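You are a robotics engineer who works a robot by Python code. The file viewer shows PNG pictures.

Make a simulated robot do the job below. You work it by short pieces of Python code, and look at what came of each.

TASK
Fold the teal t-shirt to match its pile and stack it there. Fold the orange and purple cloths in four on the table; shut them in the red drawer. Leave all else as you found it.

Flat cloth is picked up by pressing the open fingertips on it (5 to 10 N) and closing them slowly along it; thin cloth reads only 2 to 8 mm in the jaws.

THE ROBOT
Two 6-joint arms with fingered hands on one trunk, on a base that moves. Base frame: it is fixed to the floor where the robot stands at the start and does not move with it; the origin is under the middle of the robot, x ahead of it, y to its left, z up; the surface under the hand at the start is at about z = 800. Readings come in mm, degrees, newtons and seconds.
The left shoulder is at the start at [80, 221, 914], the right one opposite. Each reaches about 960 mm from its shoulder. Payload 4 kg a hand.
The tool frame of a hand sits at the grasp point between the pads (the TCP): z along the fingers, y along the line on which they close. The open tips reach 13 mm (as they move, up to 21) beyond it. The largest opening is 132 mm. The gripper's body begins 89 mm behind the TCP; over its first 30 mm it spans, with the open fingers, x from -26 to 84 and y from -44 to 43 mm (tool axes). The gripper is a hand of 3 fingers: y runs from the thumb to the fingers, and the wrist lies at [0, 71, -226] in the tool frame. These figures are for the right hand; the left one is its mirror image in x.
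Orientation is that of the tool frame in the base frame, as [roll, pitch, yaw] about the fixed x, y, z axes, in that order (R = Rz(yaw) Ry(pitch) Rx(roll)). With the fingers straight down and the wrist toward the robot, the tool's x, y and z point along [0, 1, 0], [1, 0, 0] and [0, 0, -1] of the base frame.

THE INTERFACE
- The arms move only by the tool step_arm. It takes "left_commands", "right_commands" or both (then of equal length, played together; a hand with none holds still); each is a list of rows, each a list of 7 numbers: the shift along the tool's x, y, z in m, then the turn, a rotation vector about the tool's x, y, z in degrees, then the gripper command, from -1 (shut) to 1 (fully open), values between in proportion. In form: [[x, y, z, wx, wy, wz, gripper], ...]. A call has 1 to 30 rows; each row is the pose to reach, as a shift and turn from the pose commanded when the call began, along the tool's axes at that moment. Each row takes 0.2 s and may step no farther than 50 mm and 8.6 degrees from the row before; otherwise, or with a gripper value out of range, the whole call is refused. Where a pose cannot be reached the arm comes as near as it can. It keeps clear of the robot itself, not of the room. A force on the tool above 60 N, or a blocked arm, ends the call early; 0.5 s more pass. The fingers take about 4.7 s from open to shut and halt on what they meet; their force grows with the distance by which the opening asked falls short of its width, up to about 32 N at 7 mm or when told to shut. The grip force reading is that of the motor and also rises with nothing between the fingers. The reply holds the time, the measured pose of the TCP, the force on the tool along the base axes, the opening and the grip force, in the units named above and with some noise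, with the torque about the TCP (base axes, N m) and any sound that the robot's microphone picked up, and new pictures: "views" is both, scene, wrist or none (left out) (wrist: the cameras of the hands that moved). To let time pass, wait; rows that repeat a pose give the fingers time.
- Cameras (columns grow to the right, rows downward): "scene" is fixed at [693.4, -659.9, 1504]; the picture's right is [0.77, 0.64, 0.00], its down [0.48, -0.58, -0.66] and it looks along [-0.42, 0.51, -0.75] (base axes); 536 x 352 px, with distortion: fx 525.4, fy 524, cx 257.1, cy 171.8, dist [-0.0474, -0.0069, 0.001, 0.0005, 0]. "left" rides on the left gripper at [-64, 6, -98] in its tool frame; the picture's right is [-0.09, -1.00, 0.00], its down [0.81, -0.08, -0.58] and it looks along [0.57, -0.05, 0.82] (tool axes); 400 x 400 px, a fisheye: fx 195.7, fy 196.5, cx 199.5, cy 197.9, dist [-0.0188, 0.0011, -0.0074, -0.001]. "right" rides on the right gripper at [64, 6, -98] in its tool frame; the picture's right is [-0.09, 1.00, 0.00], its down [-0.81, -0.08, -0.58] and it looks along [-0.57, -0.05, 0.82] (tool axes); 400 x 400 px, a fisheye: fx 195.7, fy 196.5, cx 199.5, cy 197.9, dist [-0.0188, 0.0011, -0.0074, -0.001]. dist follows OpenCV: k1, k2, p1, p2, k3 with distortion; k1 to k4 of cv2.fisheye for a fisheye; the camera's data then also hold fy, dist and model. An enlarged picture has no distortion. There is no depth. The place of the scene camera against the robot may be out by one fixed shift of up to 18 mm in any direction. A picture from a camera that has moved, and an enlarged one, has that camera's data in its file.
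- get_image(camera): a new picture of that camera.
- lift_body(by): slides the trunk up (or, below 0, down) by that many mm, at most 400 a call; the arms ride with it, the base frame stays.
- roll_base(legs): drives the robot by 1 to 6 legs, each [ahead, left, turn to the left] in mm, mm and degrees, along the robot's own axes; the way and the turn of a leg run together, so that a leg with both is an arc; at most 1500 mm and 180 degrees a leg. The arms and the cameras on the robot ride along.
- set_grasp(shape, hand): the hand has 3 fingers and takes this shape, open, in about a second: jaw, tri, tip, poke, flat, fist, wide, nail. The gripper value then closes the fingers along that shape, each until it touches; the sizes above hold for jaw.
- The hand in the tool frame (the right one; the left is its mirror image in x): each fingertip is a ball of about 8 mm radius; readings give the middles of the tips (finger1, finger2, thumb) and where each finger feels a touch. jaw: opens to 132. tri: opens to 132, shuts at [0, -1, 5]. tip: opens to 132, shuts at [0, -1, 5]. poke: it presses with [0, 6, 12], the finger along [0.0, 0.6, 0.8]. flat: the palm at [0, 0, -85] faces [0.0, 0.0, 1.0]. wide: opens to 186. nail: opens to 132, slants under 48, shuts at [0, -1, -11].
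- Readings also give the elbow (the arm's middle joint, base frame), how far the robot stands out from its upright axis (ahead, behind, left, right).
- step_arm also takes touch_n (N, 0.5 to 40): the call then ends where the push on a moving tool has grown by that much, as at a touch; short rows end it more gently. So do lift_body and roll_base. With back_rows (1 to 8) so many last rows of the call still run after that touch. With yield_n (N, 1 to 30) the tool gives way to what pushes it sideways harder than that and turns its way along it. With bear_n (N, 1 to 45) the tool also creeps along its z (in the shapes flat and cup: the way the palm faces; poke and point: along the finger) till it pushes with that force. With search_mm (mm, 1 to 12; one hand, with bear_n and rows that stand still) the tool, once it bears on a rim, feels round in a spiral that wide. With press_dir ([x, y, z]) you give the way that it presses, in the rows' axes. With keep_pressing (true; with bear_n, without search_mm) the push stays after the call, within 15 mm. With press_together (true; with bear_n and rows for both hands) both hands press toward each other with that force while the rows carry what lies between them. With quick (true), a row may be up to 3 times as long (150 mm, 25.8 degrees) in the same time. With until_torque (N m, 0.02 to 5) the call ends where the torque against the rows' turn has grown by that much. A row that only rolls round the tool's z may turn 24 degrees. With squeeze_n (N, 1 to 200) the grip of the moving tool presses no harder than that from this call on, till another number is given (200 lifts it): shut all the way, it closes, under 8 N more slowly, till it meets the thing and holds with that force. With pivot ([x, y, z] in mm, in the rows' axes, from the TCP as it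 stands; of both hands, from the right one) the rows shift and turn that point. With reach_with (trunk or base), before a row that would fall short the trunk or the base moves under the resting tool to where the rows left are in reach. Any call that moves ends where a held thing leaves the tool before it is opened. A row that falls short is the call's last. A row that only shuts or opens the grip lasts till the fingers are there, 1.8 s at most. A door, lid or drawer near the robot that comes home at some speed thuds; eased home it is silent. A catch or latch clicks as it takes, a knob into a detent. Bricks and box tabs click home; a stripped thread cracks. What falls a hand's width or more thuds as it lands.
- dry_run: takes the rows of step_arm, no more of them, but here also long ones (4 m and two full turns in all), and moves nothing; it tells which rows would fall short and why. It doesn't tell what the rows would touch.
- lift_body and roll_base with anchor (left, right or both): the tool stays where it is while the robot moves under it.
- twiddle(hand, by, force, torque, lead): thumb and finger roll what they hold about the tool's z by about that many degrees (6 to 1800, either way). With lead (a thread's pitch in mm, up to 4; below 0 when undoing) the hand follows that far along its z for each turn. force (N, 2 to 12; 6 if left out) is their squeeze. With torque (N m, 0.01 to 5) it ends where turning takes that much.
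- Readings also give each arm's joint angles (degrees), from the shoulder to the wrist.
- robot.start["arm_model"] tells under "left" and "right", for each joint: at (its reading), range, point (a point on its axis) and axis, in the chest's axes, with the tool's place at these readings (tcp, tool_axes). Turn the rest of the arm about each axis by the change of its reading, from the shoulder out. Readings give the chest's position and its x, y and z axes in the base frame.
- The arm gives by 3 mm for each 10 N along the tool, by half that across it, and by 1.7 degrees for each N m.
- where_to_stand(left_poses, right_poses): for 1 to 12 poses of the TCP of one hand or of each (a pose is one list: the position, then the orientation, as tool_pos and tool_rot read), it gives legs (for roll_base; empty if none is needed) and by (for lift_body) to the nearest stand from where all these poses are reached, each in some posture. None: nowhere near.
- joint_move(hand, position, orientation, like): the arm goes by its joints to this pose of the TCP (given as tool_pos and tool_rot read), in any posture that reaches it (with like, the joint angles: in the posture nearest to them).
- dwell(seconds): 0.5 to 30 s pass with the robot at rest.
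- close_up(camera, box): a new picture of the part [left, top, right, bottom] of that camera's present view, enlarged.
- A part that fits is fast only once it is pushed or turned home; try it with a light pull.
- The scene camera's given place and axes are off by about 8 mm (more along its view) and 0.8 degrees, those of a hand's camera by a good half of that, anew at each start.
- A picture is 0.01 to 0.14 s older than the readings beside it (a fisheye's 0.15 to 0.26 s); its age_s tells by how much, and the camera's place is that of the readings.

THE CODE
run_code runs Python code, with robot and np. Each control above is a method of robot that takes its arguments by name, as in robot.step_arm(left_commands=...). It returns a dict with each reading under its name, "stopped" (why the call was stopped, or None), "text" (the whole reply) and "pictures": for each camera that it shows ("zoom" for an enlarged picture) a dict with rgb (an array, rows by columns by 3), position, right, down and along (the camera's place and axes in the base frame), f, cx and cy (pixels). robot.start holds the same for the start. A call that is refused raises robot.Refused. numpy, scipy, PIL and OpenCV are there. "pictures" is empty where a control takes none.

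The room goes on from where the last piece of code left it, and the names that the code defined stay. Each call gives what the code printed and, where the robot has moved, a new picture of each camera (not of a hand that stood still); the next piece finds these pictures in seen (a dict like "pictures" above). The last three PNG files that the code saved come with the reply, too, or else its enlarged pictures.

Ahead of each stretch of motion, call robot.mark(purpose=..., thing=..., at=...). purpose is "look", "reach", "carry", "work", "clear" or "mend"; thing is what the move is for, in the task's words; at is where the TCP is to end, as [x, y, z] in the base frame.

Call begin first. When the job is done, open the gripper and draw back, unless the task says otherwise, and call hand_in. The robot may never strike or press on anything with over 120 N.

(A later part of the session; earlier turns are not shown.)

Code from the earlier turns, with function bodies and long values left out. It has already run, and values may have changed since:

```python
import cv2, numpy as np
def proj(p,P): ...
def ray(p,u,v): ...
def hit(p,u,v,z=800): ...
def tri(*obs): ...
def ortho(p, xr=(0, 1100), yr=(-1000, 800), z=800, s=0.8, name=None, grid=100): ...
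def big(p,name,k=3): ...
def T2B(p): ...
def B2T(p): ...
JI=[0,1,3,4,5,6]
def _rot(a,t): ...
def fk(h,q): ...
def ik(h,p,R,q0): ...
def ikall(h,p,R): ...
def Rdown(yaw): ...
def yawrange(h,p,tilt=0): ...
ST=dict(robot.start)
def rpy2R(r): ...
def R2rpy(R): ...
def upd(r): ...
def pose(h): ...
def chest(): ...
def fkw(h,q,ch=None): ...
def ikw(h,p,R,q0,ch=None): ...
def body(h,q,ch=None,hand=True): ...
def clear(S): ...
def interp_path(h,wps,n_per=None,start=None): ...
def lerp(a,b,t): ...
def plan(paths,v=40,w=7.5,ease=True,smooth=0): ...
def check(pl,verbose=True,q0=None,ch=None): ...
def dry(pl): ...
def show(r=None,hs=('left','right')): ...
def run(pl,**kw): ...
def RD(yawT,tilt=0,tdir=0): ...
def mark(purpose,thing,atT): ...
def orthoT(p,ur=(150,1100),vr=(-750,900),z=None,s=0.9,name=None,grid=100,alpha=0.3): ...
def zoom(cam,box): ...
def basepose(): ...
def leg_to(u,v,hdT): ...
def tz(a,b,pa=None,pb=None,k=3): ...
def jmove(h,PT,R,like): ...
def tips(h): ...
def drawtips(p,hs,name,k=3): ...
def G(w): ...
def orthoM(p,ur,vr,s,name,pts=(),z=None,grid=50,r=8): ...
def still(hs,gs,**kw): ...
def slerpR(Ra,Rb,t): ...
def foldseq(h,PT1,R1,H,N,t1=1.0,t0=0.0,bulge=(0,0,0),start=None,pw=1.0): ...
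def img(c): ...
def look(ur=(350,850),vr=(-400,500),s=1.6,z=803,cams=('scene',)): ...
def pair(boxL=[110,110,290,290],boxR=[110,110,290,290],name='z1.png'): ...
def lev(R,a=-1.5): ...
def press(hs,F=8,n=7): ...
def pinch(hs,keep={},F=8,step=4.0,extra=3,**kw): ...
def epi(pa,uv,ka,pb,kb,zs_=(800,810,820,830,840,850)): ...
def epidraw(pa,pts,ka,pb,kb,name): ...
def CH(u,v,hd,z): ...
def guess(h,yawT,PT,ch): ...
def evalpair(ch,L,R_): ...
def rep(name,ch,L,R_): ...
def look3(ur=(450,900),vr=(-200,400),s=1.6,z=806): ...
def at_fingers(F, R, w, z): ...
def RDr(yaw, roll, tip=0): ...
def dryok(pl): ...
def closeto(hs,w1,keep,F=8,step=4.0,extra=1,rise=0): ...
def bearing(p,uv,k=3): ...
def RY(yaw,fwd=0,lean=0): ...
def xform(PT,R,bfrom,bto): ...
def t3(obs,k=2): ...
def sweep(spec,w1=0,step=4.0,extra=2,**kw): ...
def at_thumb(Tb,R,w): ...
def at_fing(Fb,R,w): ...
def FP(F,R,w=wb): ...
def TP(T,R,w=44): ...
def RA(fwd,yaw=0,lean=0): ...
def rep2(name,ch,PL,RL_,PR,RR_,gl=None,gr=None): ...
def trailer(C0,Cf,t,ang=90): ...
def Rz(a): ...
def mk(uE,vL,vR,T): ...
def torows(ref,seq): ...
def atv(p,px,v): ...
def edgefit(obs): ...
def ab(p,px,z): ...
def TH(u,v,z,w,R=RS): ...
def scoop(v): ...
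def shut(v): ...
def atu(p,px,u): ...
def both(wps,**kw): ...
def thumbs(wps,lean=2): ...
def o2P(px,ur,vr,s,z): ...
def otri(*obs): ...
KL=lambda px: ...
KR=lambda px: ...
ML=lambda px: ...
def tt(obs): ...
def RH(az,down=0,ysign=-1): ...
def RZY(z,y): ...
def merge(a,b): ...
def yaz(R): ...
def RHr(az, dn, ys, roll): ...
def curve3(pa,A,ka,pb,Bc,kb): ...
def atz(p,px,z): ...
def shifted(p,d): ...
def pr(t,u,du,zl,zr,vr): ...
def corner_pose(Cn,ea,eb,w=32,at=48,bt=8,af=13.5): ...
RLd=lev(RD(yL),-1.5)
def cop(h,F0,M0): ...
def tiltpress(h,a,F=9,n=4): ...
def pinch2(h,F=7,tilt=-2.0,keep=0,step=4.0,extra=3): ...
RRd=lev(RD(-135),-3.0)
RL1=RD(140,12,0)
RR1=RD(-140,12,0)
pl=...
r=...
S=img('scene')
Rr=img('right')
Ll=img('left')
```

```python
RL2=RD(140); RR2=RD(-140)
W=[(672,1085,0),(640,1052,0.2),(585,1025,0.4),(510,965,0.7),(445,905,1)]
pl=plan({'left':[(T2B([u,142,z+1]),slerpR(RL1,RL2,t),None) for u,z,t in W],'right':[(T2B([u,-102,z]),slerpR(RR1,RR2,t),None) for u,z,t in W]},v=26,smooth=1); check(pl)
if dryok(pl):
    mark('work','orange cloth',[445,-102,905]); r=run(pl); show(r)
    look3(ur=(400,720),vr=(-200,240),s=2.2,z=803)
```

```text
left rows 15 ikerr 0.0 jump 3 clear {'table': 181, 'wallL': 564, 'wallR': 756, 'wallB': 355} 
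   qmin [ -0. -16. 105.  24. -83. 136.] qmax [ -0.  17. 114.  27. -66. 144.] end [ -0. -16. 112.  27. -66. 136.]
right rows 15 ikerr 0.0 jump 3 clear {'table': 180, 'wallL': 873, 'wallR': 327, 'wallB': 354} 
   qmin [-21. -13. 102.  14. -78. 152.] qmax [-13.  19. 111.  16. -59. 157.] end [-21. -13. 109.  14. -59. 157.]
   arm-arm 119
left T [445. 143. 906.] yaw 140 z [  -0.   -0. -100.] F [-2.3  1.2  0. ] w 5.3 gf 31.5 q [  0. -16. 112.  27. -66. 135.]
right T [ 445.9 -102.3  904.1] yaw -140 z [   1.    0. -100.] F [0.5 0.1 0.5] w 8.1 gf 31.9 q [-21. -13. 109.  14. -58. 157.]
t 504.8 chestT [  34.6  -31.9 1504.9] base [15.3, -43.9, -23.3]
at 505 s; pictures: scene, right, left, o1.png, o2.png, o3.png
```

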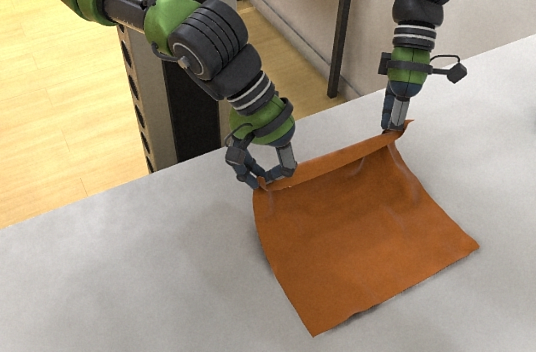

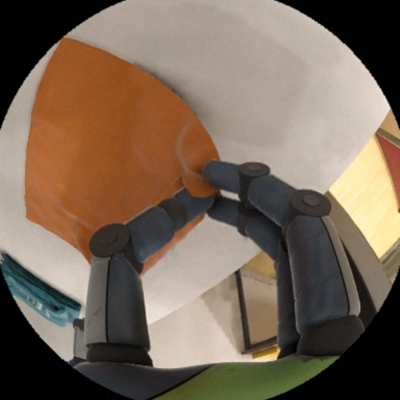

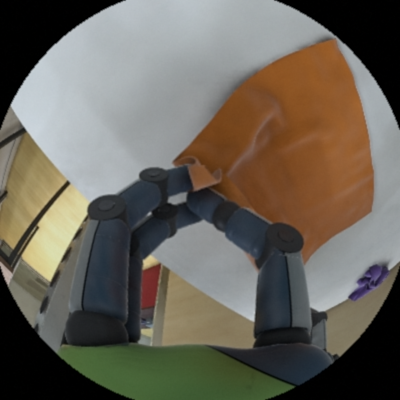

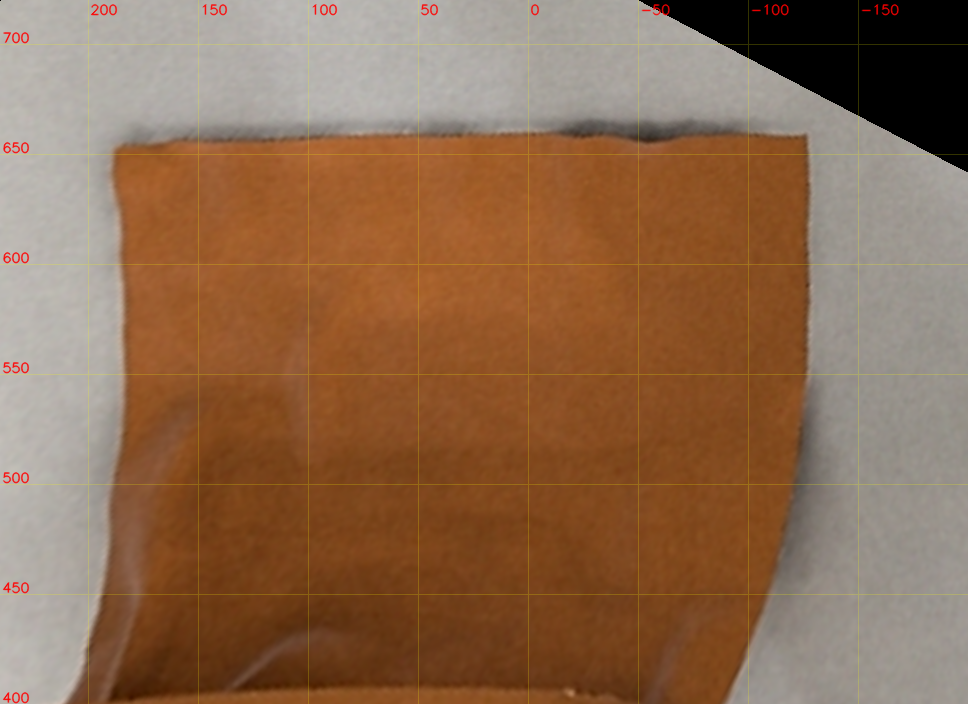

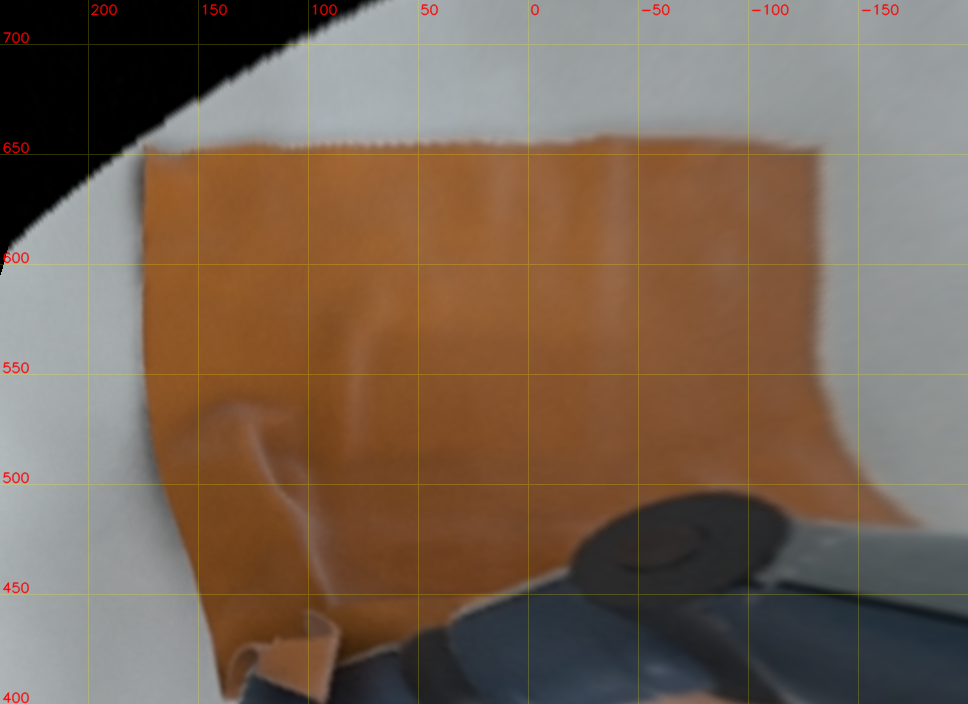

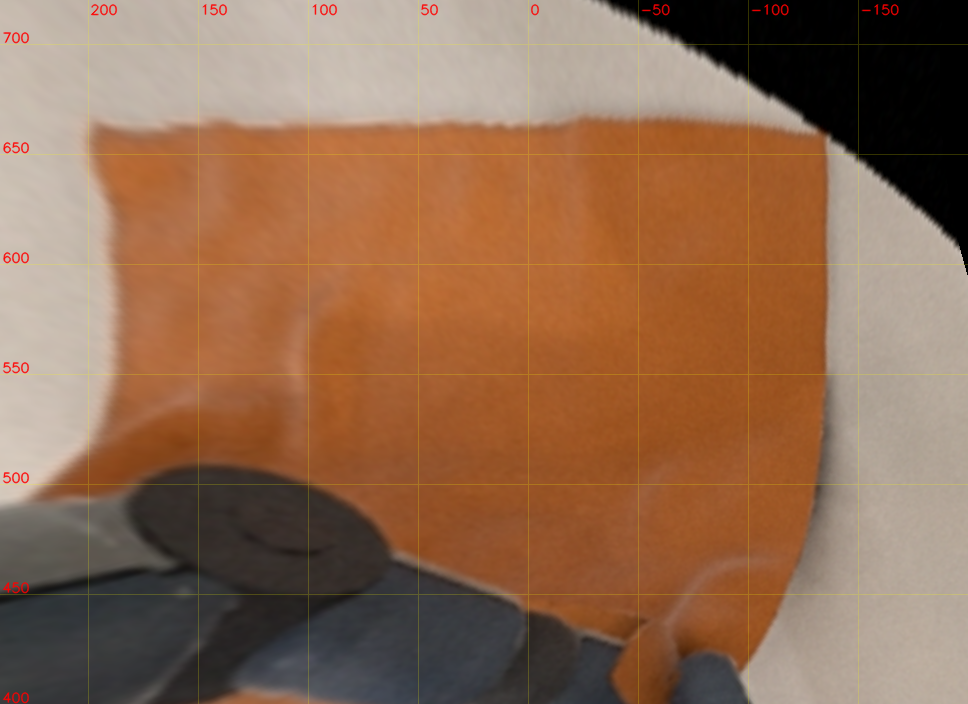

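```python
RL3=lev(RD(136),-1.5); RR3=lev(RD(-146),-2)
W=[(0.2,905),(0.47,889),(0.75,860),(0.93,832),(1,821)]
EL=np.array([629,141.]); ER=np.array([624,-108.]); SL=np.array([445,143.]); SR=np.array([446,-102.])
pl=plan({'left':[(T2B([*(SL+(EL-SL)*t),z]),slerpR(RL2,RL3,t),None) for t,z in W],'right':[(T2B([*(SR+(ER-SR)*t),z]),slerpR(RR2,RR3,t),None) for t,z in W]},v=20,smooth=1); check(pl)
if dryok(pl):
    mark('work','orange cloth',[624,-108,821]); r=run(pl); show(r)
    pair([90,90,310,310],[90,90,310,310]); look(ur=(440,720),vr=(-200,240),s=2.2,z=805)
```

```text
left rows 12 ikerr 0.0 jump 6 clear {'table': 95, 'wallL': 564, 'wallR': 753, 'wallB': 360} 
   qmin [ -0. -14.  61.  27. -67. 122.] qmax [ -0.  17. 110.  33. -53. 136.] end [ -0.  17.  61.  33. -53. 122.]
right rows 12 ikerr 0.0 jump 6 clear {'table': 95, 'wallL': 874, 'wallR': 331, 'wallB': 374} 
   qmin [-20. -11.  61.  15. -59. 150.] qmax [-14.  17. 108.  19. -43. 157.] end [-14.  17.  61.  19. -43. 150.]
   arm-arm 120
left T [628.9 140.4 821. ] yaw 136 z [  -1.    2. -100.] F [-1.8  0.7 -0.3] w 5.3 gf 32.0 q [ -0.  16.  63.  32. -53. 122.]
right T [ 623.3 -107.7  819.7] yaw -146 z [  -3.   -2. -100.] F [-0.1  0.4  0.8] w 8.1 gf 32.3 q [-14.  16.  62.  18. -43. 150.]
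t 507.8 chestT [  37.3  -31.6 1504.9] base [15.3, -43.9, -23.3]
at 508 s; pictures: scene, right, left, z1.png, o1.png
```

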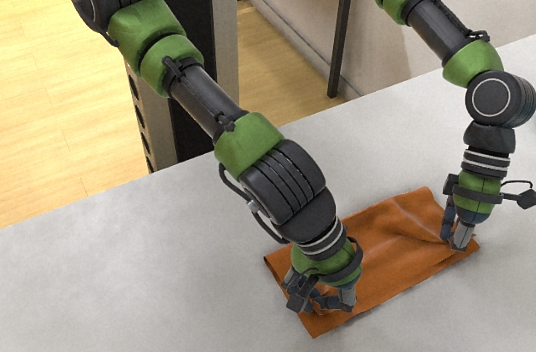

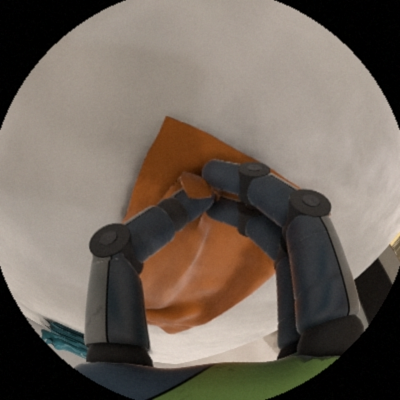

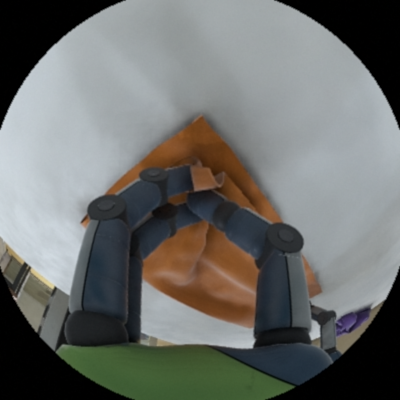

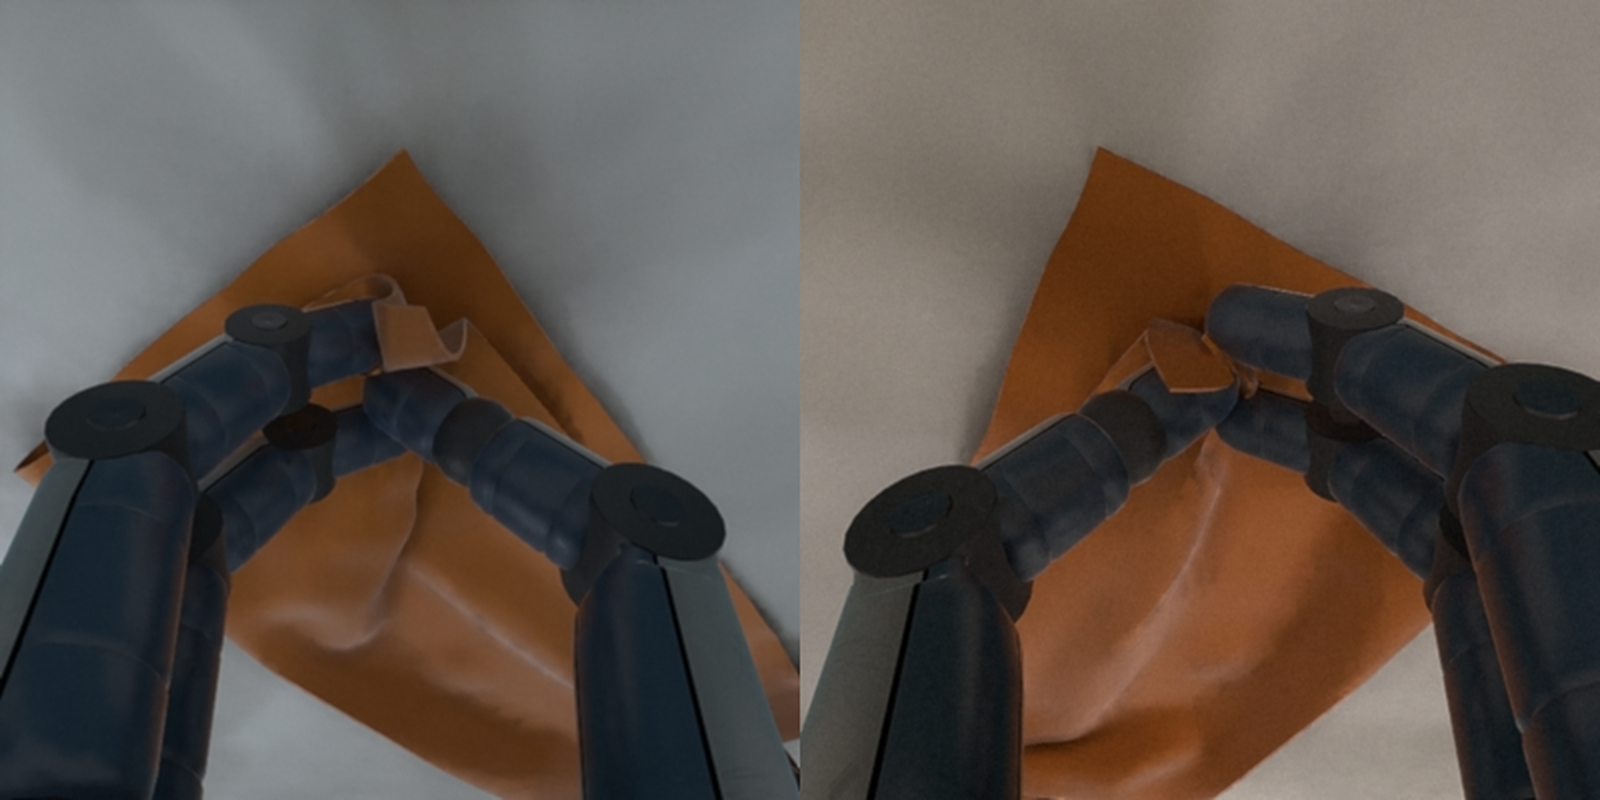

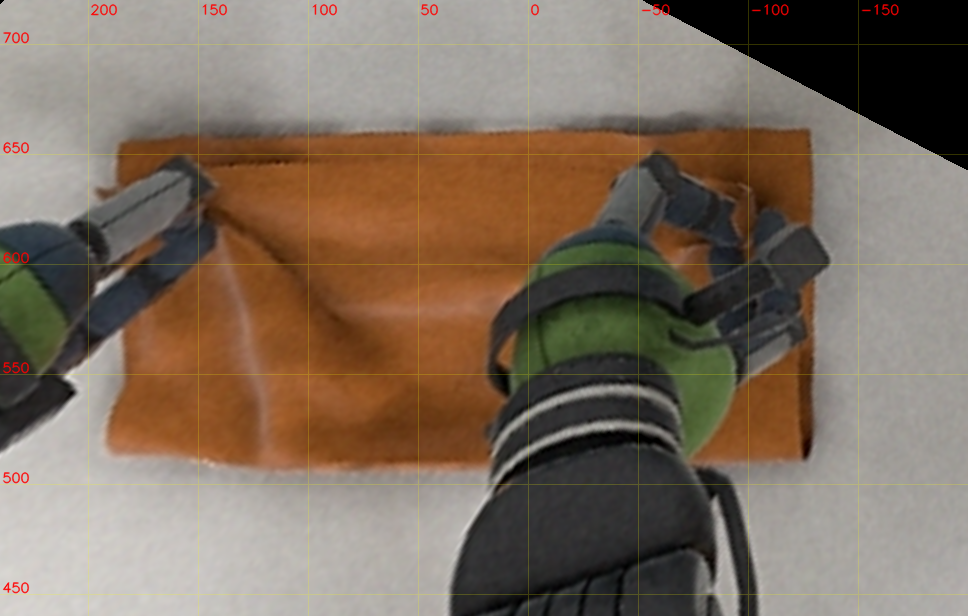

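```python
pL=B2T(pose('left')[0]); pR=B2T(pose('right')[0]); mark('clear','orange cloth',pR+[0,0,60])
seq=lambda p,dv:[(p+[5,dv*0.5,0],-1),(p+[8,dv,0],-1),(p+[8,dv,0],G(14)),(p+[8,dv,0],G(20)),(p+[8,dv,2],G(26)),(p+[8,dv,8],G(30)),(p+[6,dv,25],G(32)),(p+[0,dv,50],G(32)),(p+[-5,dv,62],G(32))]
pl={'left':[(T2B(p),RL3,g) for p,g in seq(pL,1)],'right':[(T2B(p),RR3,g) for p,g in seq(pR,-2)]}
r=run(pl); show(r); look3(ur=(460,720),vr=(-200,240),s=2.2,z=806)
```

```text
left T [625.  141.5 883. ] yaw 136 z [  -2.    2. -100.] F [-1.5  1.8 -0.4] w 31.9 gf 0.0 q [ -0.  13.  78.  29. -64. 129.]
right T [ 619.1 -109.7  881.8] yaw -146 z [  -3.   -2. -100.] F [ 0.3 -0.1  0.2] w 30.4 gf 0.1 q [-14.  13.  77.  16. -55. 154.]
t 510.9 chestT [  37.4  -31.7 1504.9] base [15.2, -43.9, -23.3]
at 511 s; pictures: scene, right, left, o1.png, o2.png, o3.png
```

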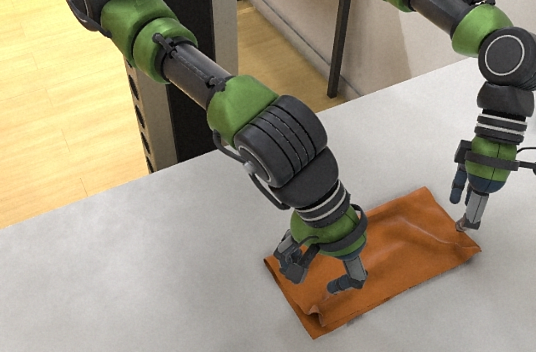

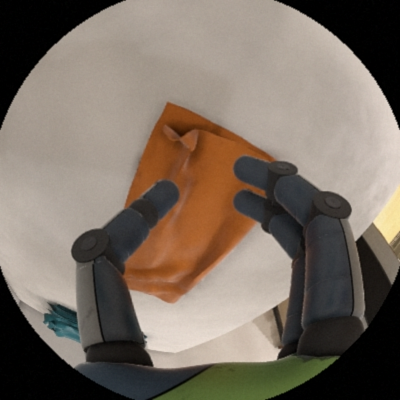

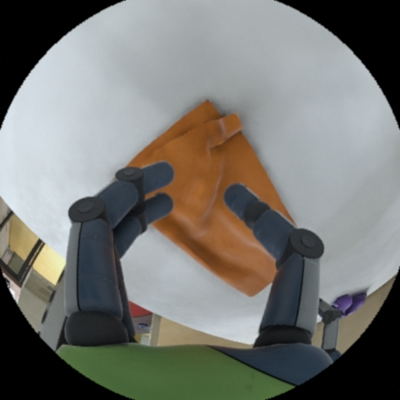

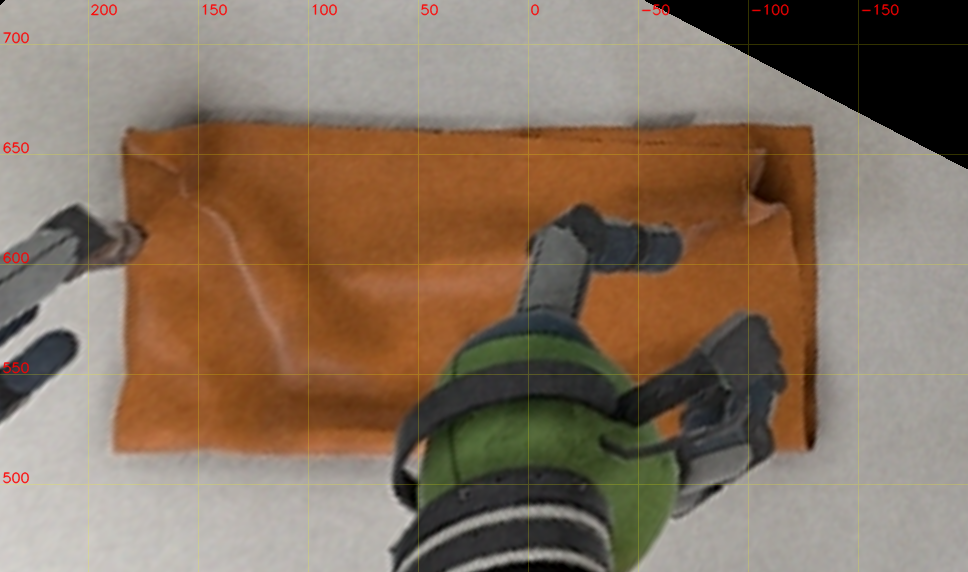

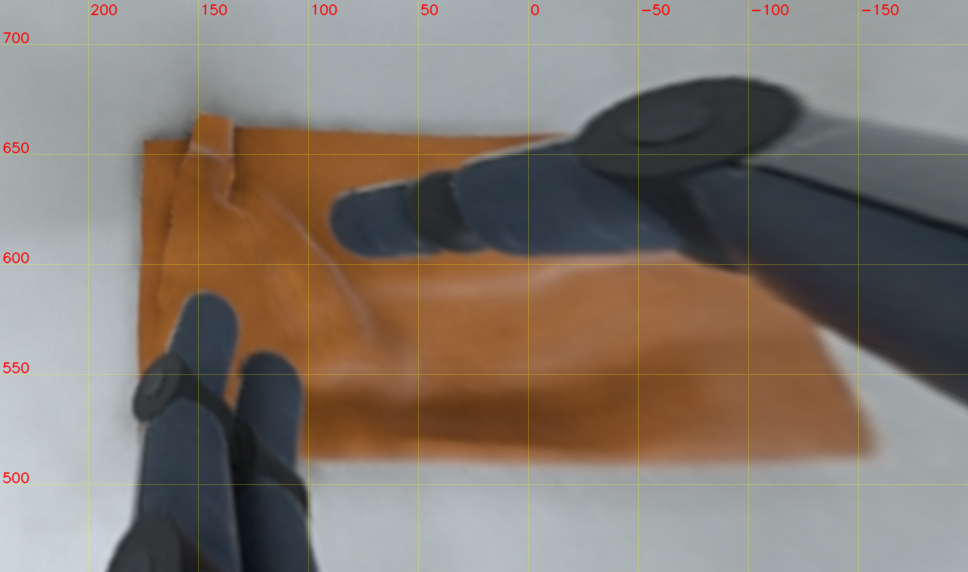

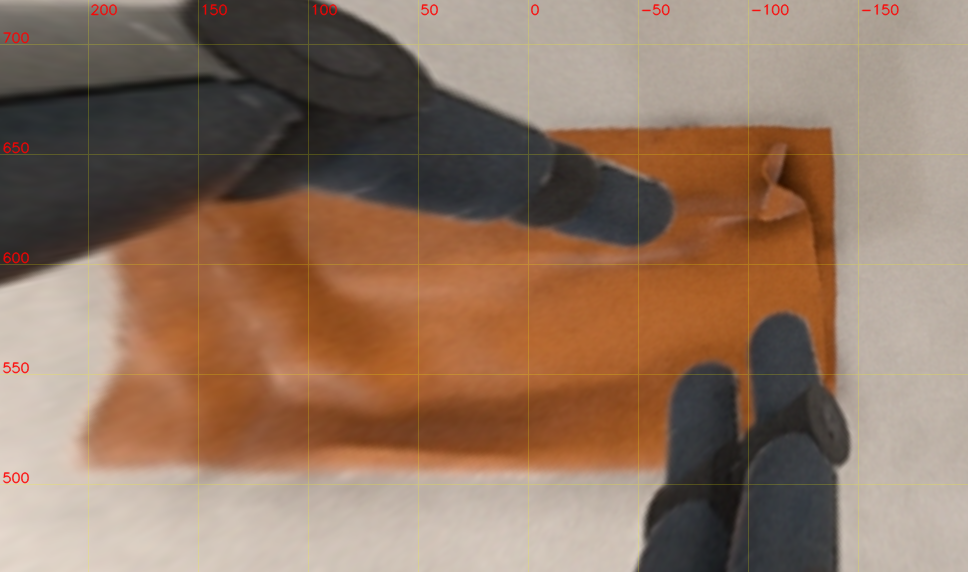

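```python
pair([160,80,270,190],[130,80,240,190]); big(zoom('scene',[270,290,360,349]),'a.png',2); big(zoom('scene',[410,200,500,262]),'b.png',2)
```

```text
at 511 s; pictures: z1.png, a.png, b.png
```

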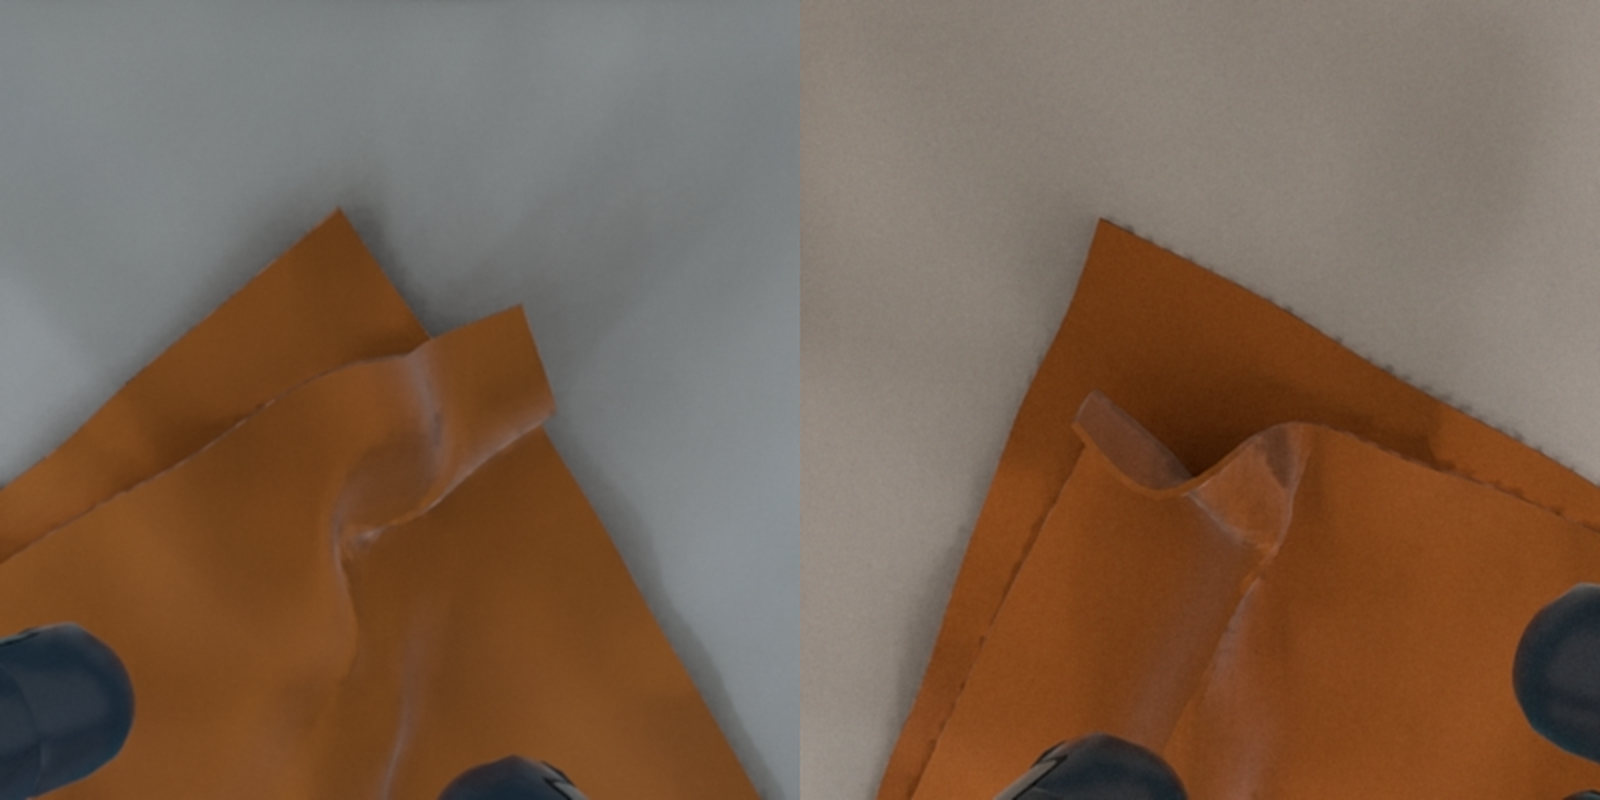

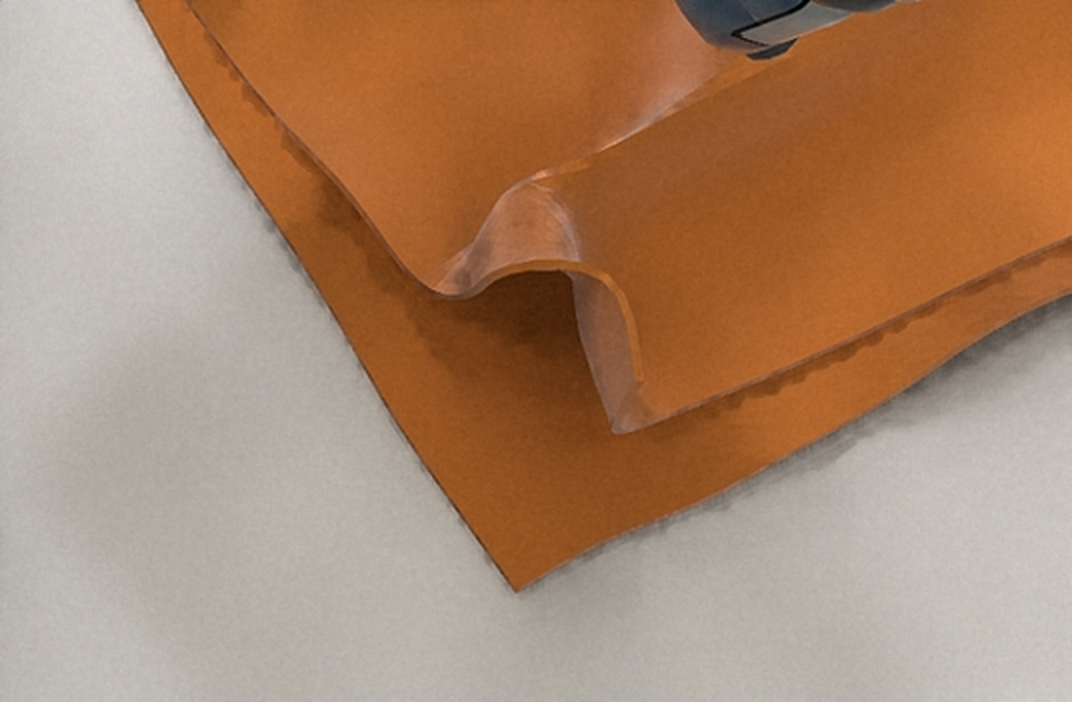

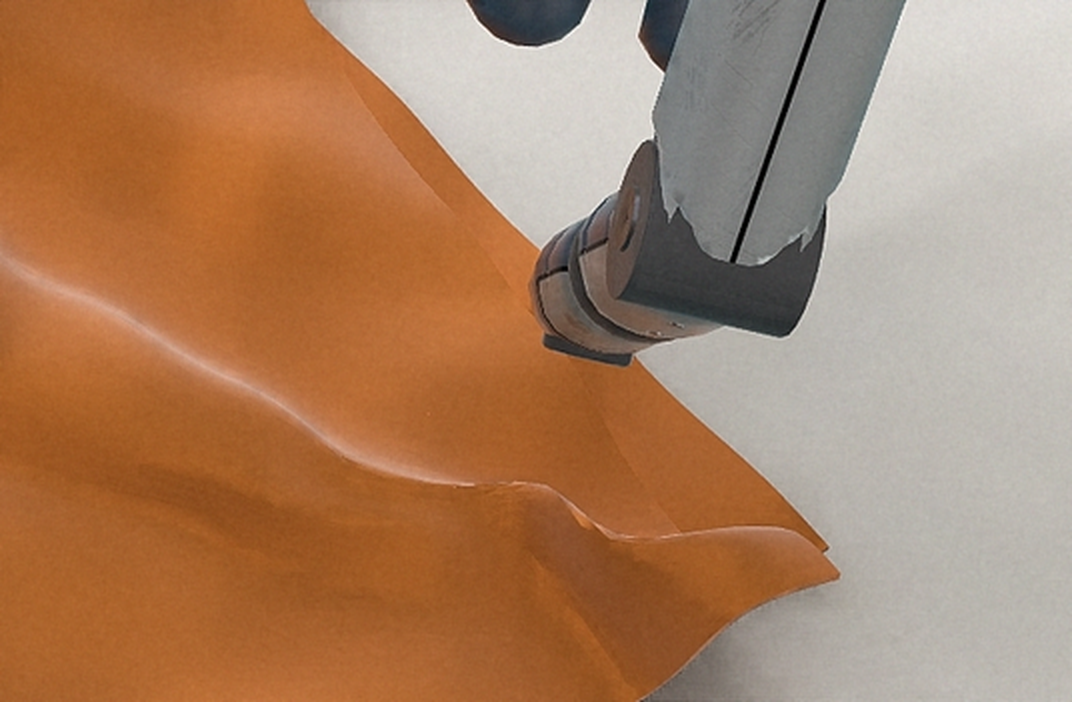

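```python
RLd=lev(RD(94),-1.5); wL=32
PL=at_fing([588,169,0],RLd,wL); PL[2]=850; print(PL)
RRw=RD(-135,12,-20)
a=plan({'left':[(T2B([605,146,875]),slerpR(RL3,RLd,0.6),G(wL)),(T2B(PL),RLd,G(wL))]},v=25,w=7,smooth=1)
b=plan({'right':[(T2B([600,-180,930]),slerpR(RR3,RRw,0.3),None),(T2B([520,-400,1010]),RRw,G(36))]},v=38,smooth=1)
pl=merge(a,b); check(pl)
ch=chest()
for ln in (30,45):
    R=lev(RD(92),-ln); q,e=ikw('left',T2B([588,-88,832]),R,np.array(ST['left_joint angles']),ch); print(ln,e,q[JI].round(),np.round(B2T(R[:,2]),2))
if dryok(pl):
    mark('reach','orange cloth',PL); r=run(pl); show(r)
    Lz=zoom('left',[90,80,310,300]); orthoM(Lz,ur=(490,690),vr=(50,230),s=5,name='o1.png',pts=[B2T(t) for t in tips('left')],z=804); big(Lz,'l.png',2); big(img('right'),'r.png',2)
```

```text
[589.7 144.9 850. ]
left rows 11 ikerr 0.0 jump 7 clear {'table': 124, 'wallL': 547, 'wallR': 755, 'wallB': 364} 
   qmin [  0.  13.  68.  30. -84.  87.] qmax [  3.  15.  77.  39. -65. 126.] end [  3.  15.  68.  39. -84.  87.]
right rows 11 ikerr 0.0 jump 6 clear {'table': 167, 'wallL': 895, 'wallR': 165, 'wallB': 383} 
   qmin [-12.  -2.  80.  17. -88. 109.] qmax [ 30.  12. 113.  40. -57. 152.] end [ 30.  -1. 113.  40. -88. 109.]
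   arm-arm 141
30 4.608038428956627 [-35.  47.  12.  10. -52. 121.] [-0.   0.5 -0.9]
45 32.49928531283871 [-39.  46.  12.  -3. -55. 130.] [-0.   0.7 -0.7]
left T [589.6 144.7 850.4] yaw 94 z [  -0.    2. -100.] F [-1.4  2.2 -0.2] w 31.9 gf 0.0 q [  3.  15.  69.  39. -84.  87.]
right T [ 520.4 -400.2 1010.7] yaw -134 z [ 20.  -7. -98.] F [ 0.6 -0.2  1.2] w 33.4 gf 0.0 q [ 30.  -1. 114.  40. -88. 109.]
t 513.8 chestT [  36.7  -32.4 1504.9] base [15.3, -43.9, -23.3]
at 514 s; pictures: scene, right, left, o1.png, l.png, r.png
```

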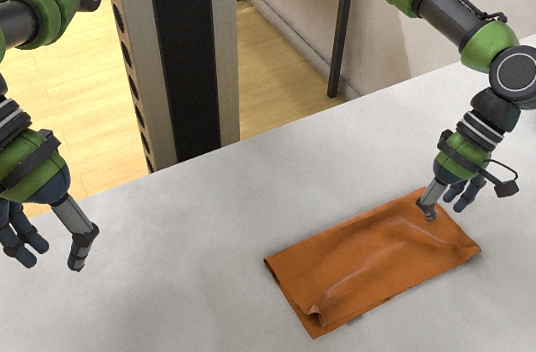

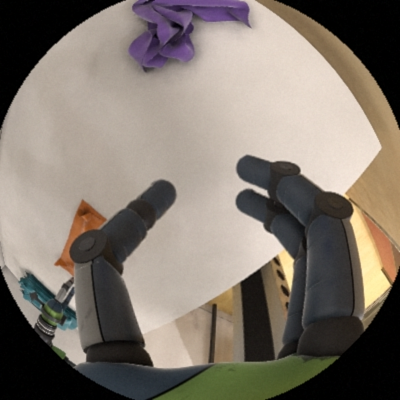

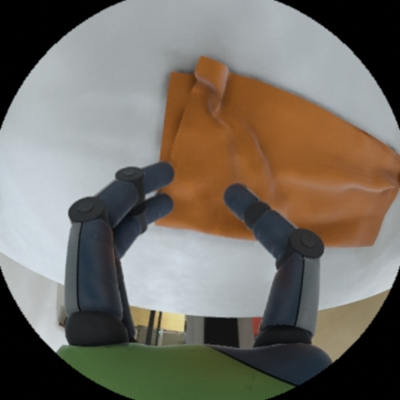

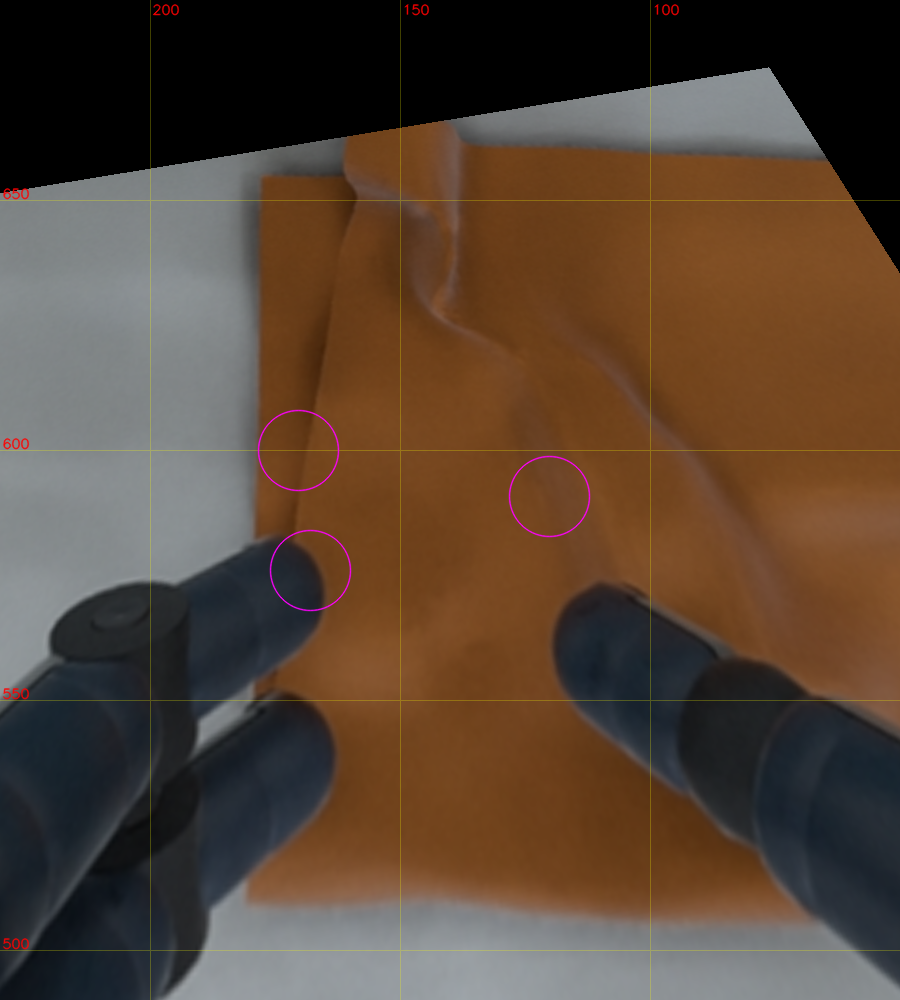

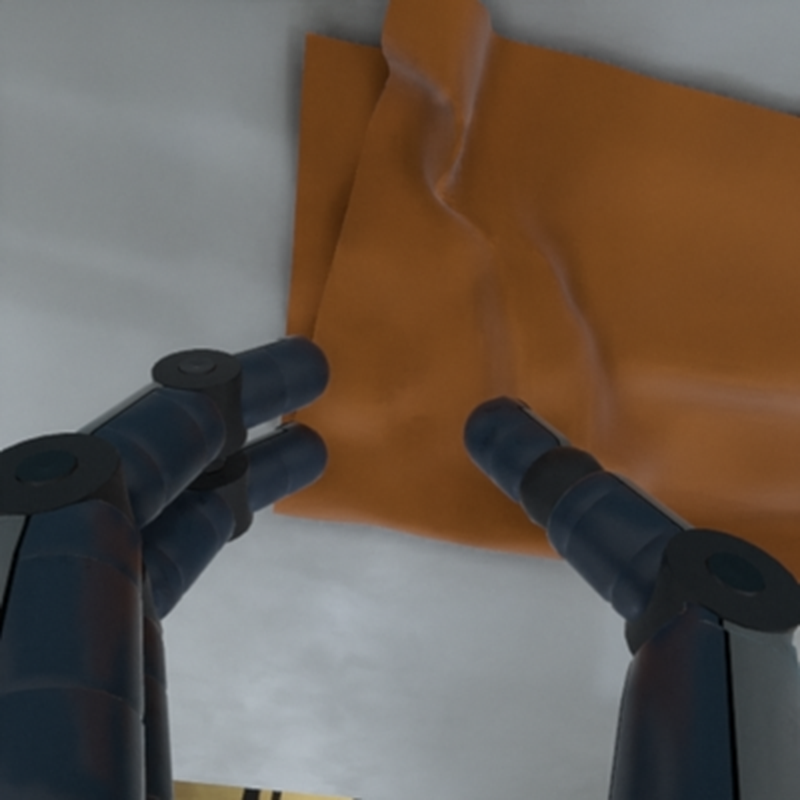

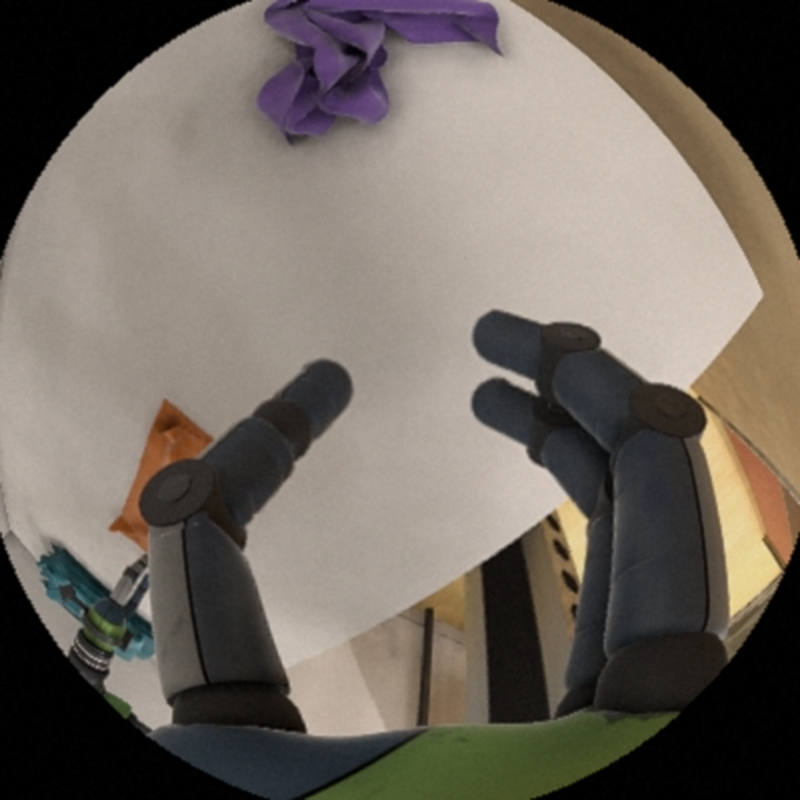

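```python
PL=B2T(pose('left')[0])+[0,1.5,0]; PL[2]=820
mark('reach','orange cloth',PL)
r=upd(robot.lift_body(by=-95,anchor='left')); F0=np.array(ST['left_ft_force']); M0=np.array(ST['left_moment'])
r=run(plan({'left':[(T2B(PL+[0,0,10]),RLd,None),(T2B(PL),RLd,None)]},v=18))
r=press(['left'],9,5); show(r); print(cop('left',F0,M0), np.round([B2T(t) for t in tips('left')],1))
big(zoom('left',[110,110,290,290]),'l.png',2)
```

```text
left T [590.2 145.4 815.4] yaw 94 z [   0.    2. -100.] F [-3.5  2.4 10.6] w 32.1 gf 0.1 q [  3.  14.  80.  39. -92.  93.]
right T [ 520.2 -400.2  915. ] yaw -134 z [ 20.  -7. -98.] F [ 0.5 -0.4  1.5] w 33.4 gf 0.1 q [ 30.  -1. 114.  40. -88. 109.]
t 518.1 chestT [  34.8  -32.9 1410.5] base [15.2, -43.9, -23.3]
[ 11.9   5.7 -17.1] [[600.6 171.1 811.4]
 [576.6 168.7 811. ]
 [592.3 121.4 811. ]]
at 518 s; pictures: scene, right, left, l.png
```

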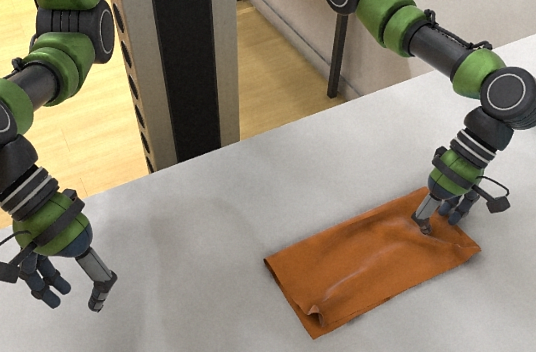

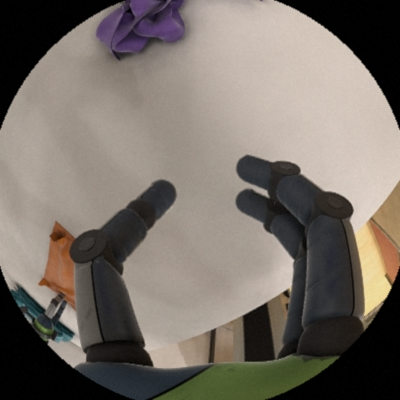

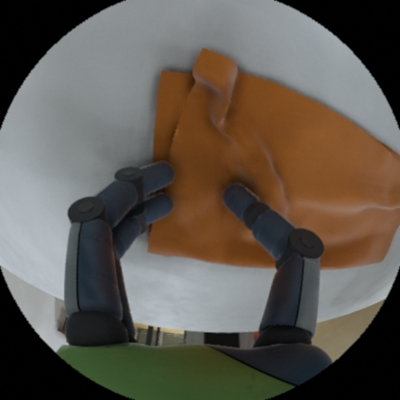

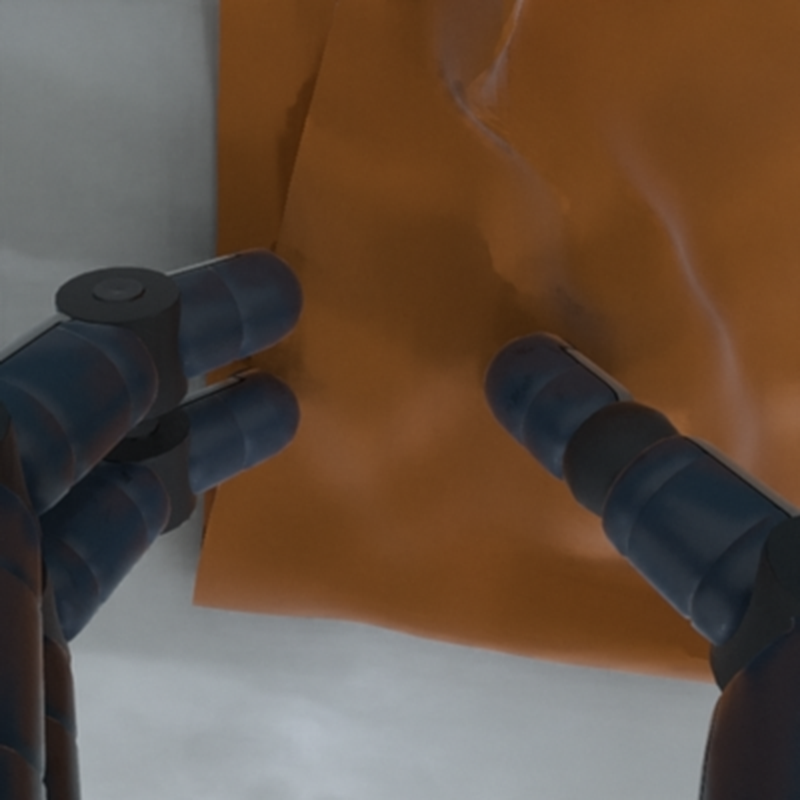

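```python
mark('work','orange cloth',PL)
r=pinch2('left',F=9,tilt=0.4,keep=-0.6); show(r,['left'])
big(zoom('left',[100,80,300,280]),'l.png',2); big(zoom('scene',[370,170,500,265]),'s.png',2)
```

```text
left T [591.5 138.2 812.5] yaw 94 z [   1.    3. -100.] F [-2.   4.2  9.2] w 12.1 gf 31.9 q [  2.  14.  80.  38. -91.  94.]
t 520.5 chestT [  35.1  -32.6 1410.5] base [15.3, -43.9, -23.3]
at 521 s; pictures: scene, left, l.png, s.png
```

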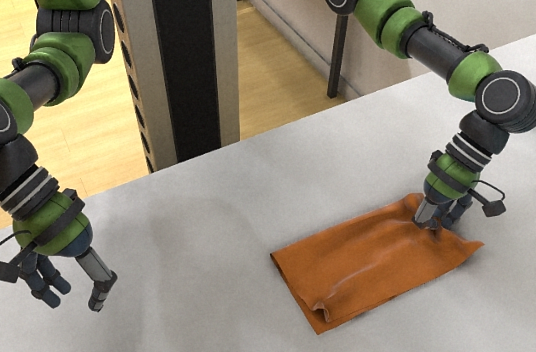

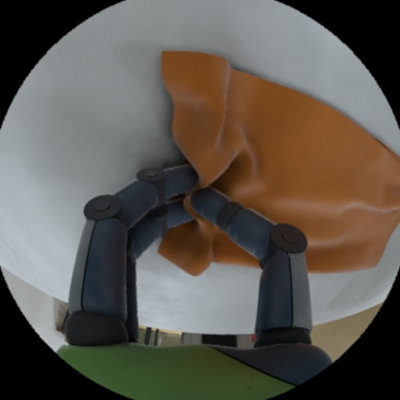

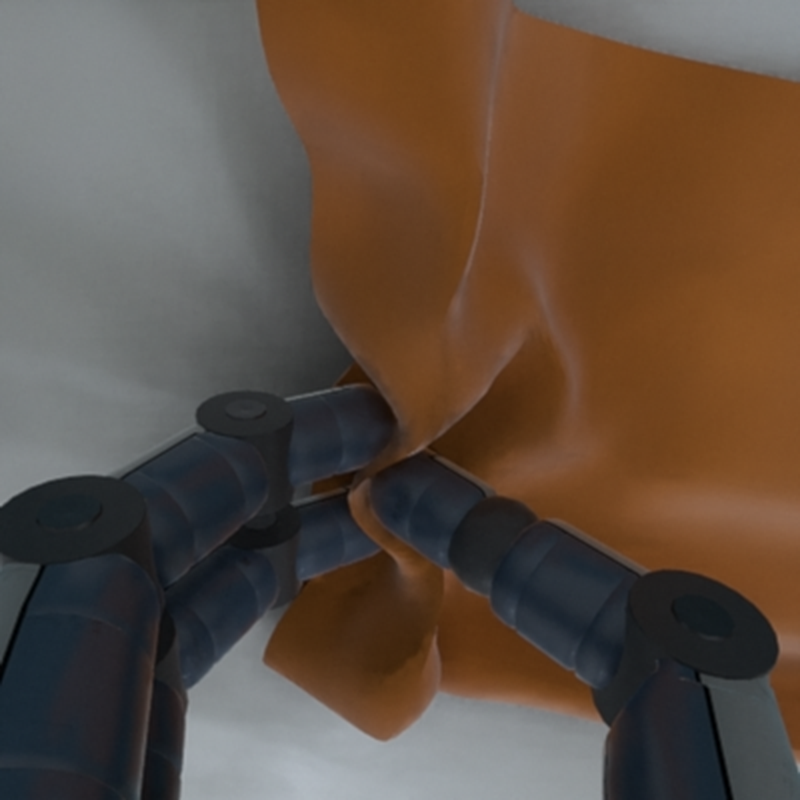

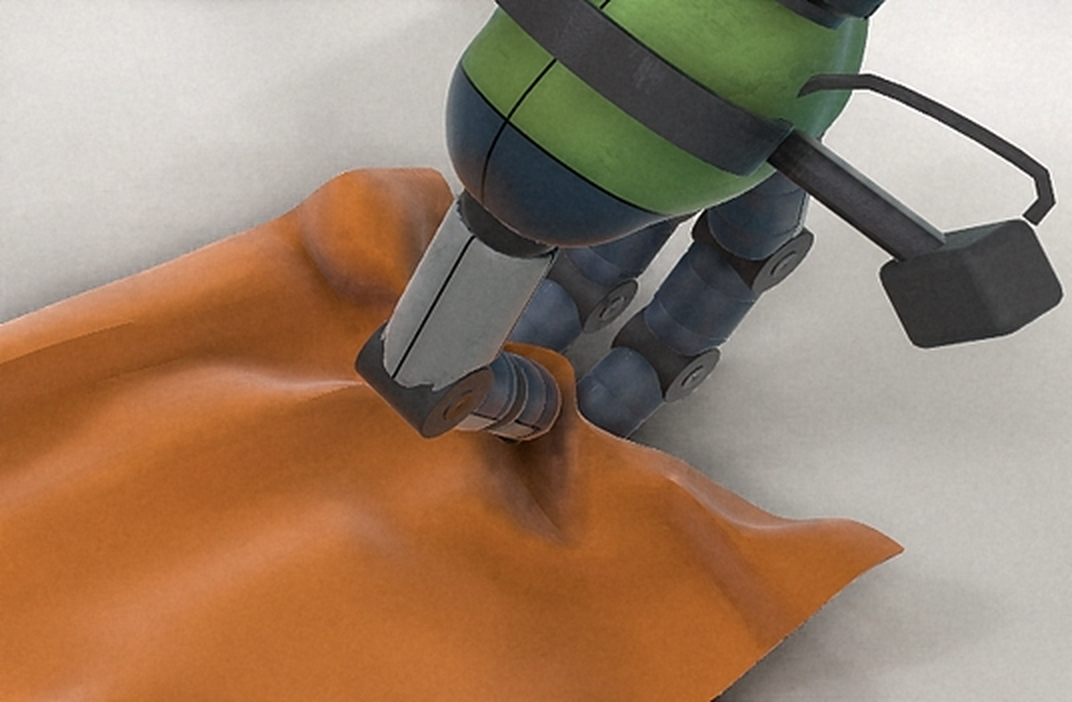

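```python
pL,RL0=pose('left'); pL=B2T(pL)
def Rl(a): return lev(RD(92),-a)
pl=plan({'left':[(T2B(pL+[0,-6,22]),Rl(3),None),(T2B([590,95,875]),Rl(10),None),(T2B([589,45,902]),Rl(18),None)]},v=20,smooth=1); check(pl)
mark('work','orange cloth',[589,-76,832]); r=run(pl); show(r,['left'])
big(img('left'),'l.png',2); big(zoom('scene',[250,150,510,340]),'s.png',2)
orthoT(img('scene'),ur=(460,720),vr=(-200,240),s=2.2,name='o1.png',grid=50,z=804,alpha=0.2)
```

```text
left rows 8 ikerr 0.0 jump 4 clear {'table': 98, 'wallL': 560, 'wallR': 621, 'wallB': 376} 
   qmin [ -17.   14.   81.   21. -100.   95.] qmax [  1.  19.  89.  38. -93. 114.] end [ -17.   19.   88.   21. -100.  114.]
left T [588.   44.3 898.1] yaw 92 z [ -2.  30. -95.] F [-0.8  1.6 -1. ] w 9.0 gf 32.0 q [ -17.   19.   89.   22. -100.  114.]
t 522.7 chestT [  36.3  -32.9 1410.5] base [15.3, -43.9, -23.3]
at 523 s; pictures: scene, left, l.png, s.png, o1.png
```

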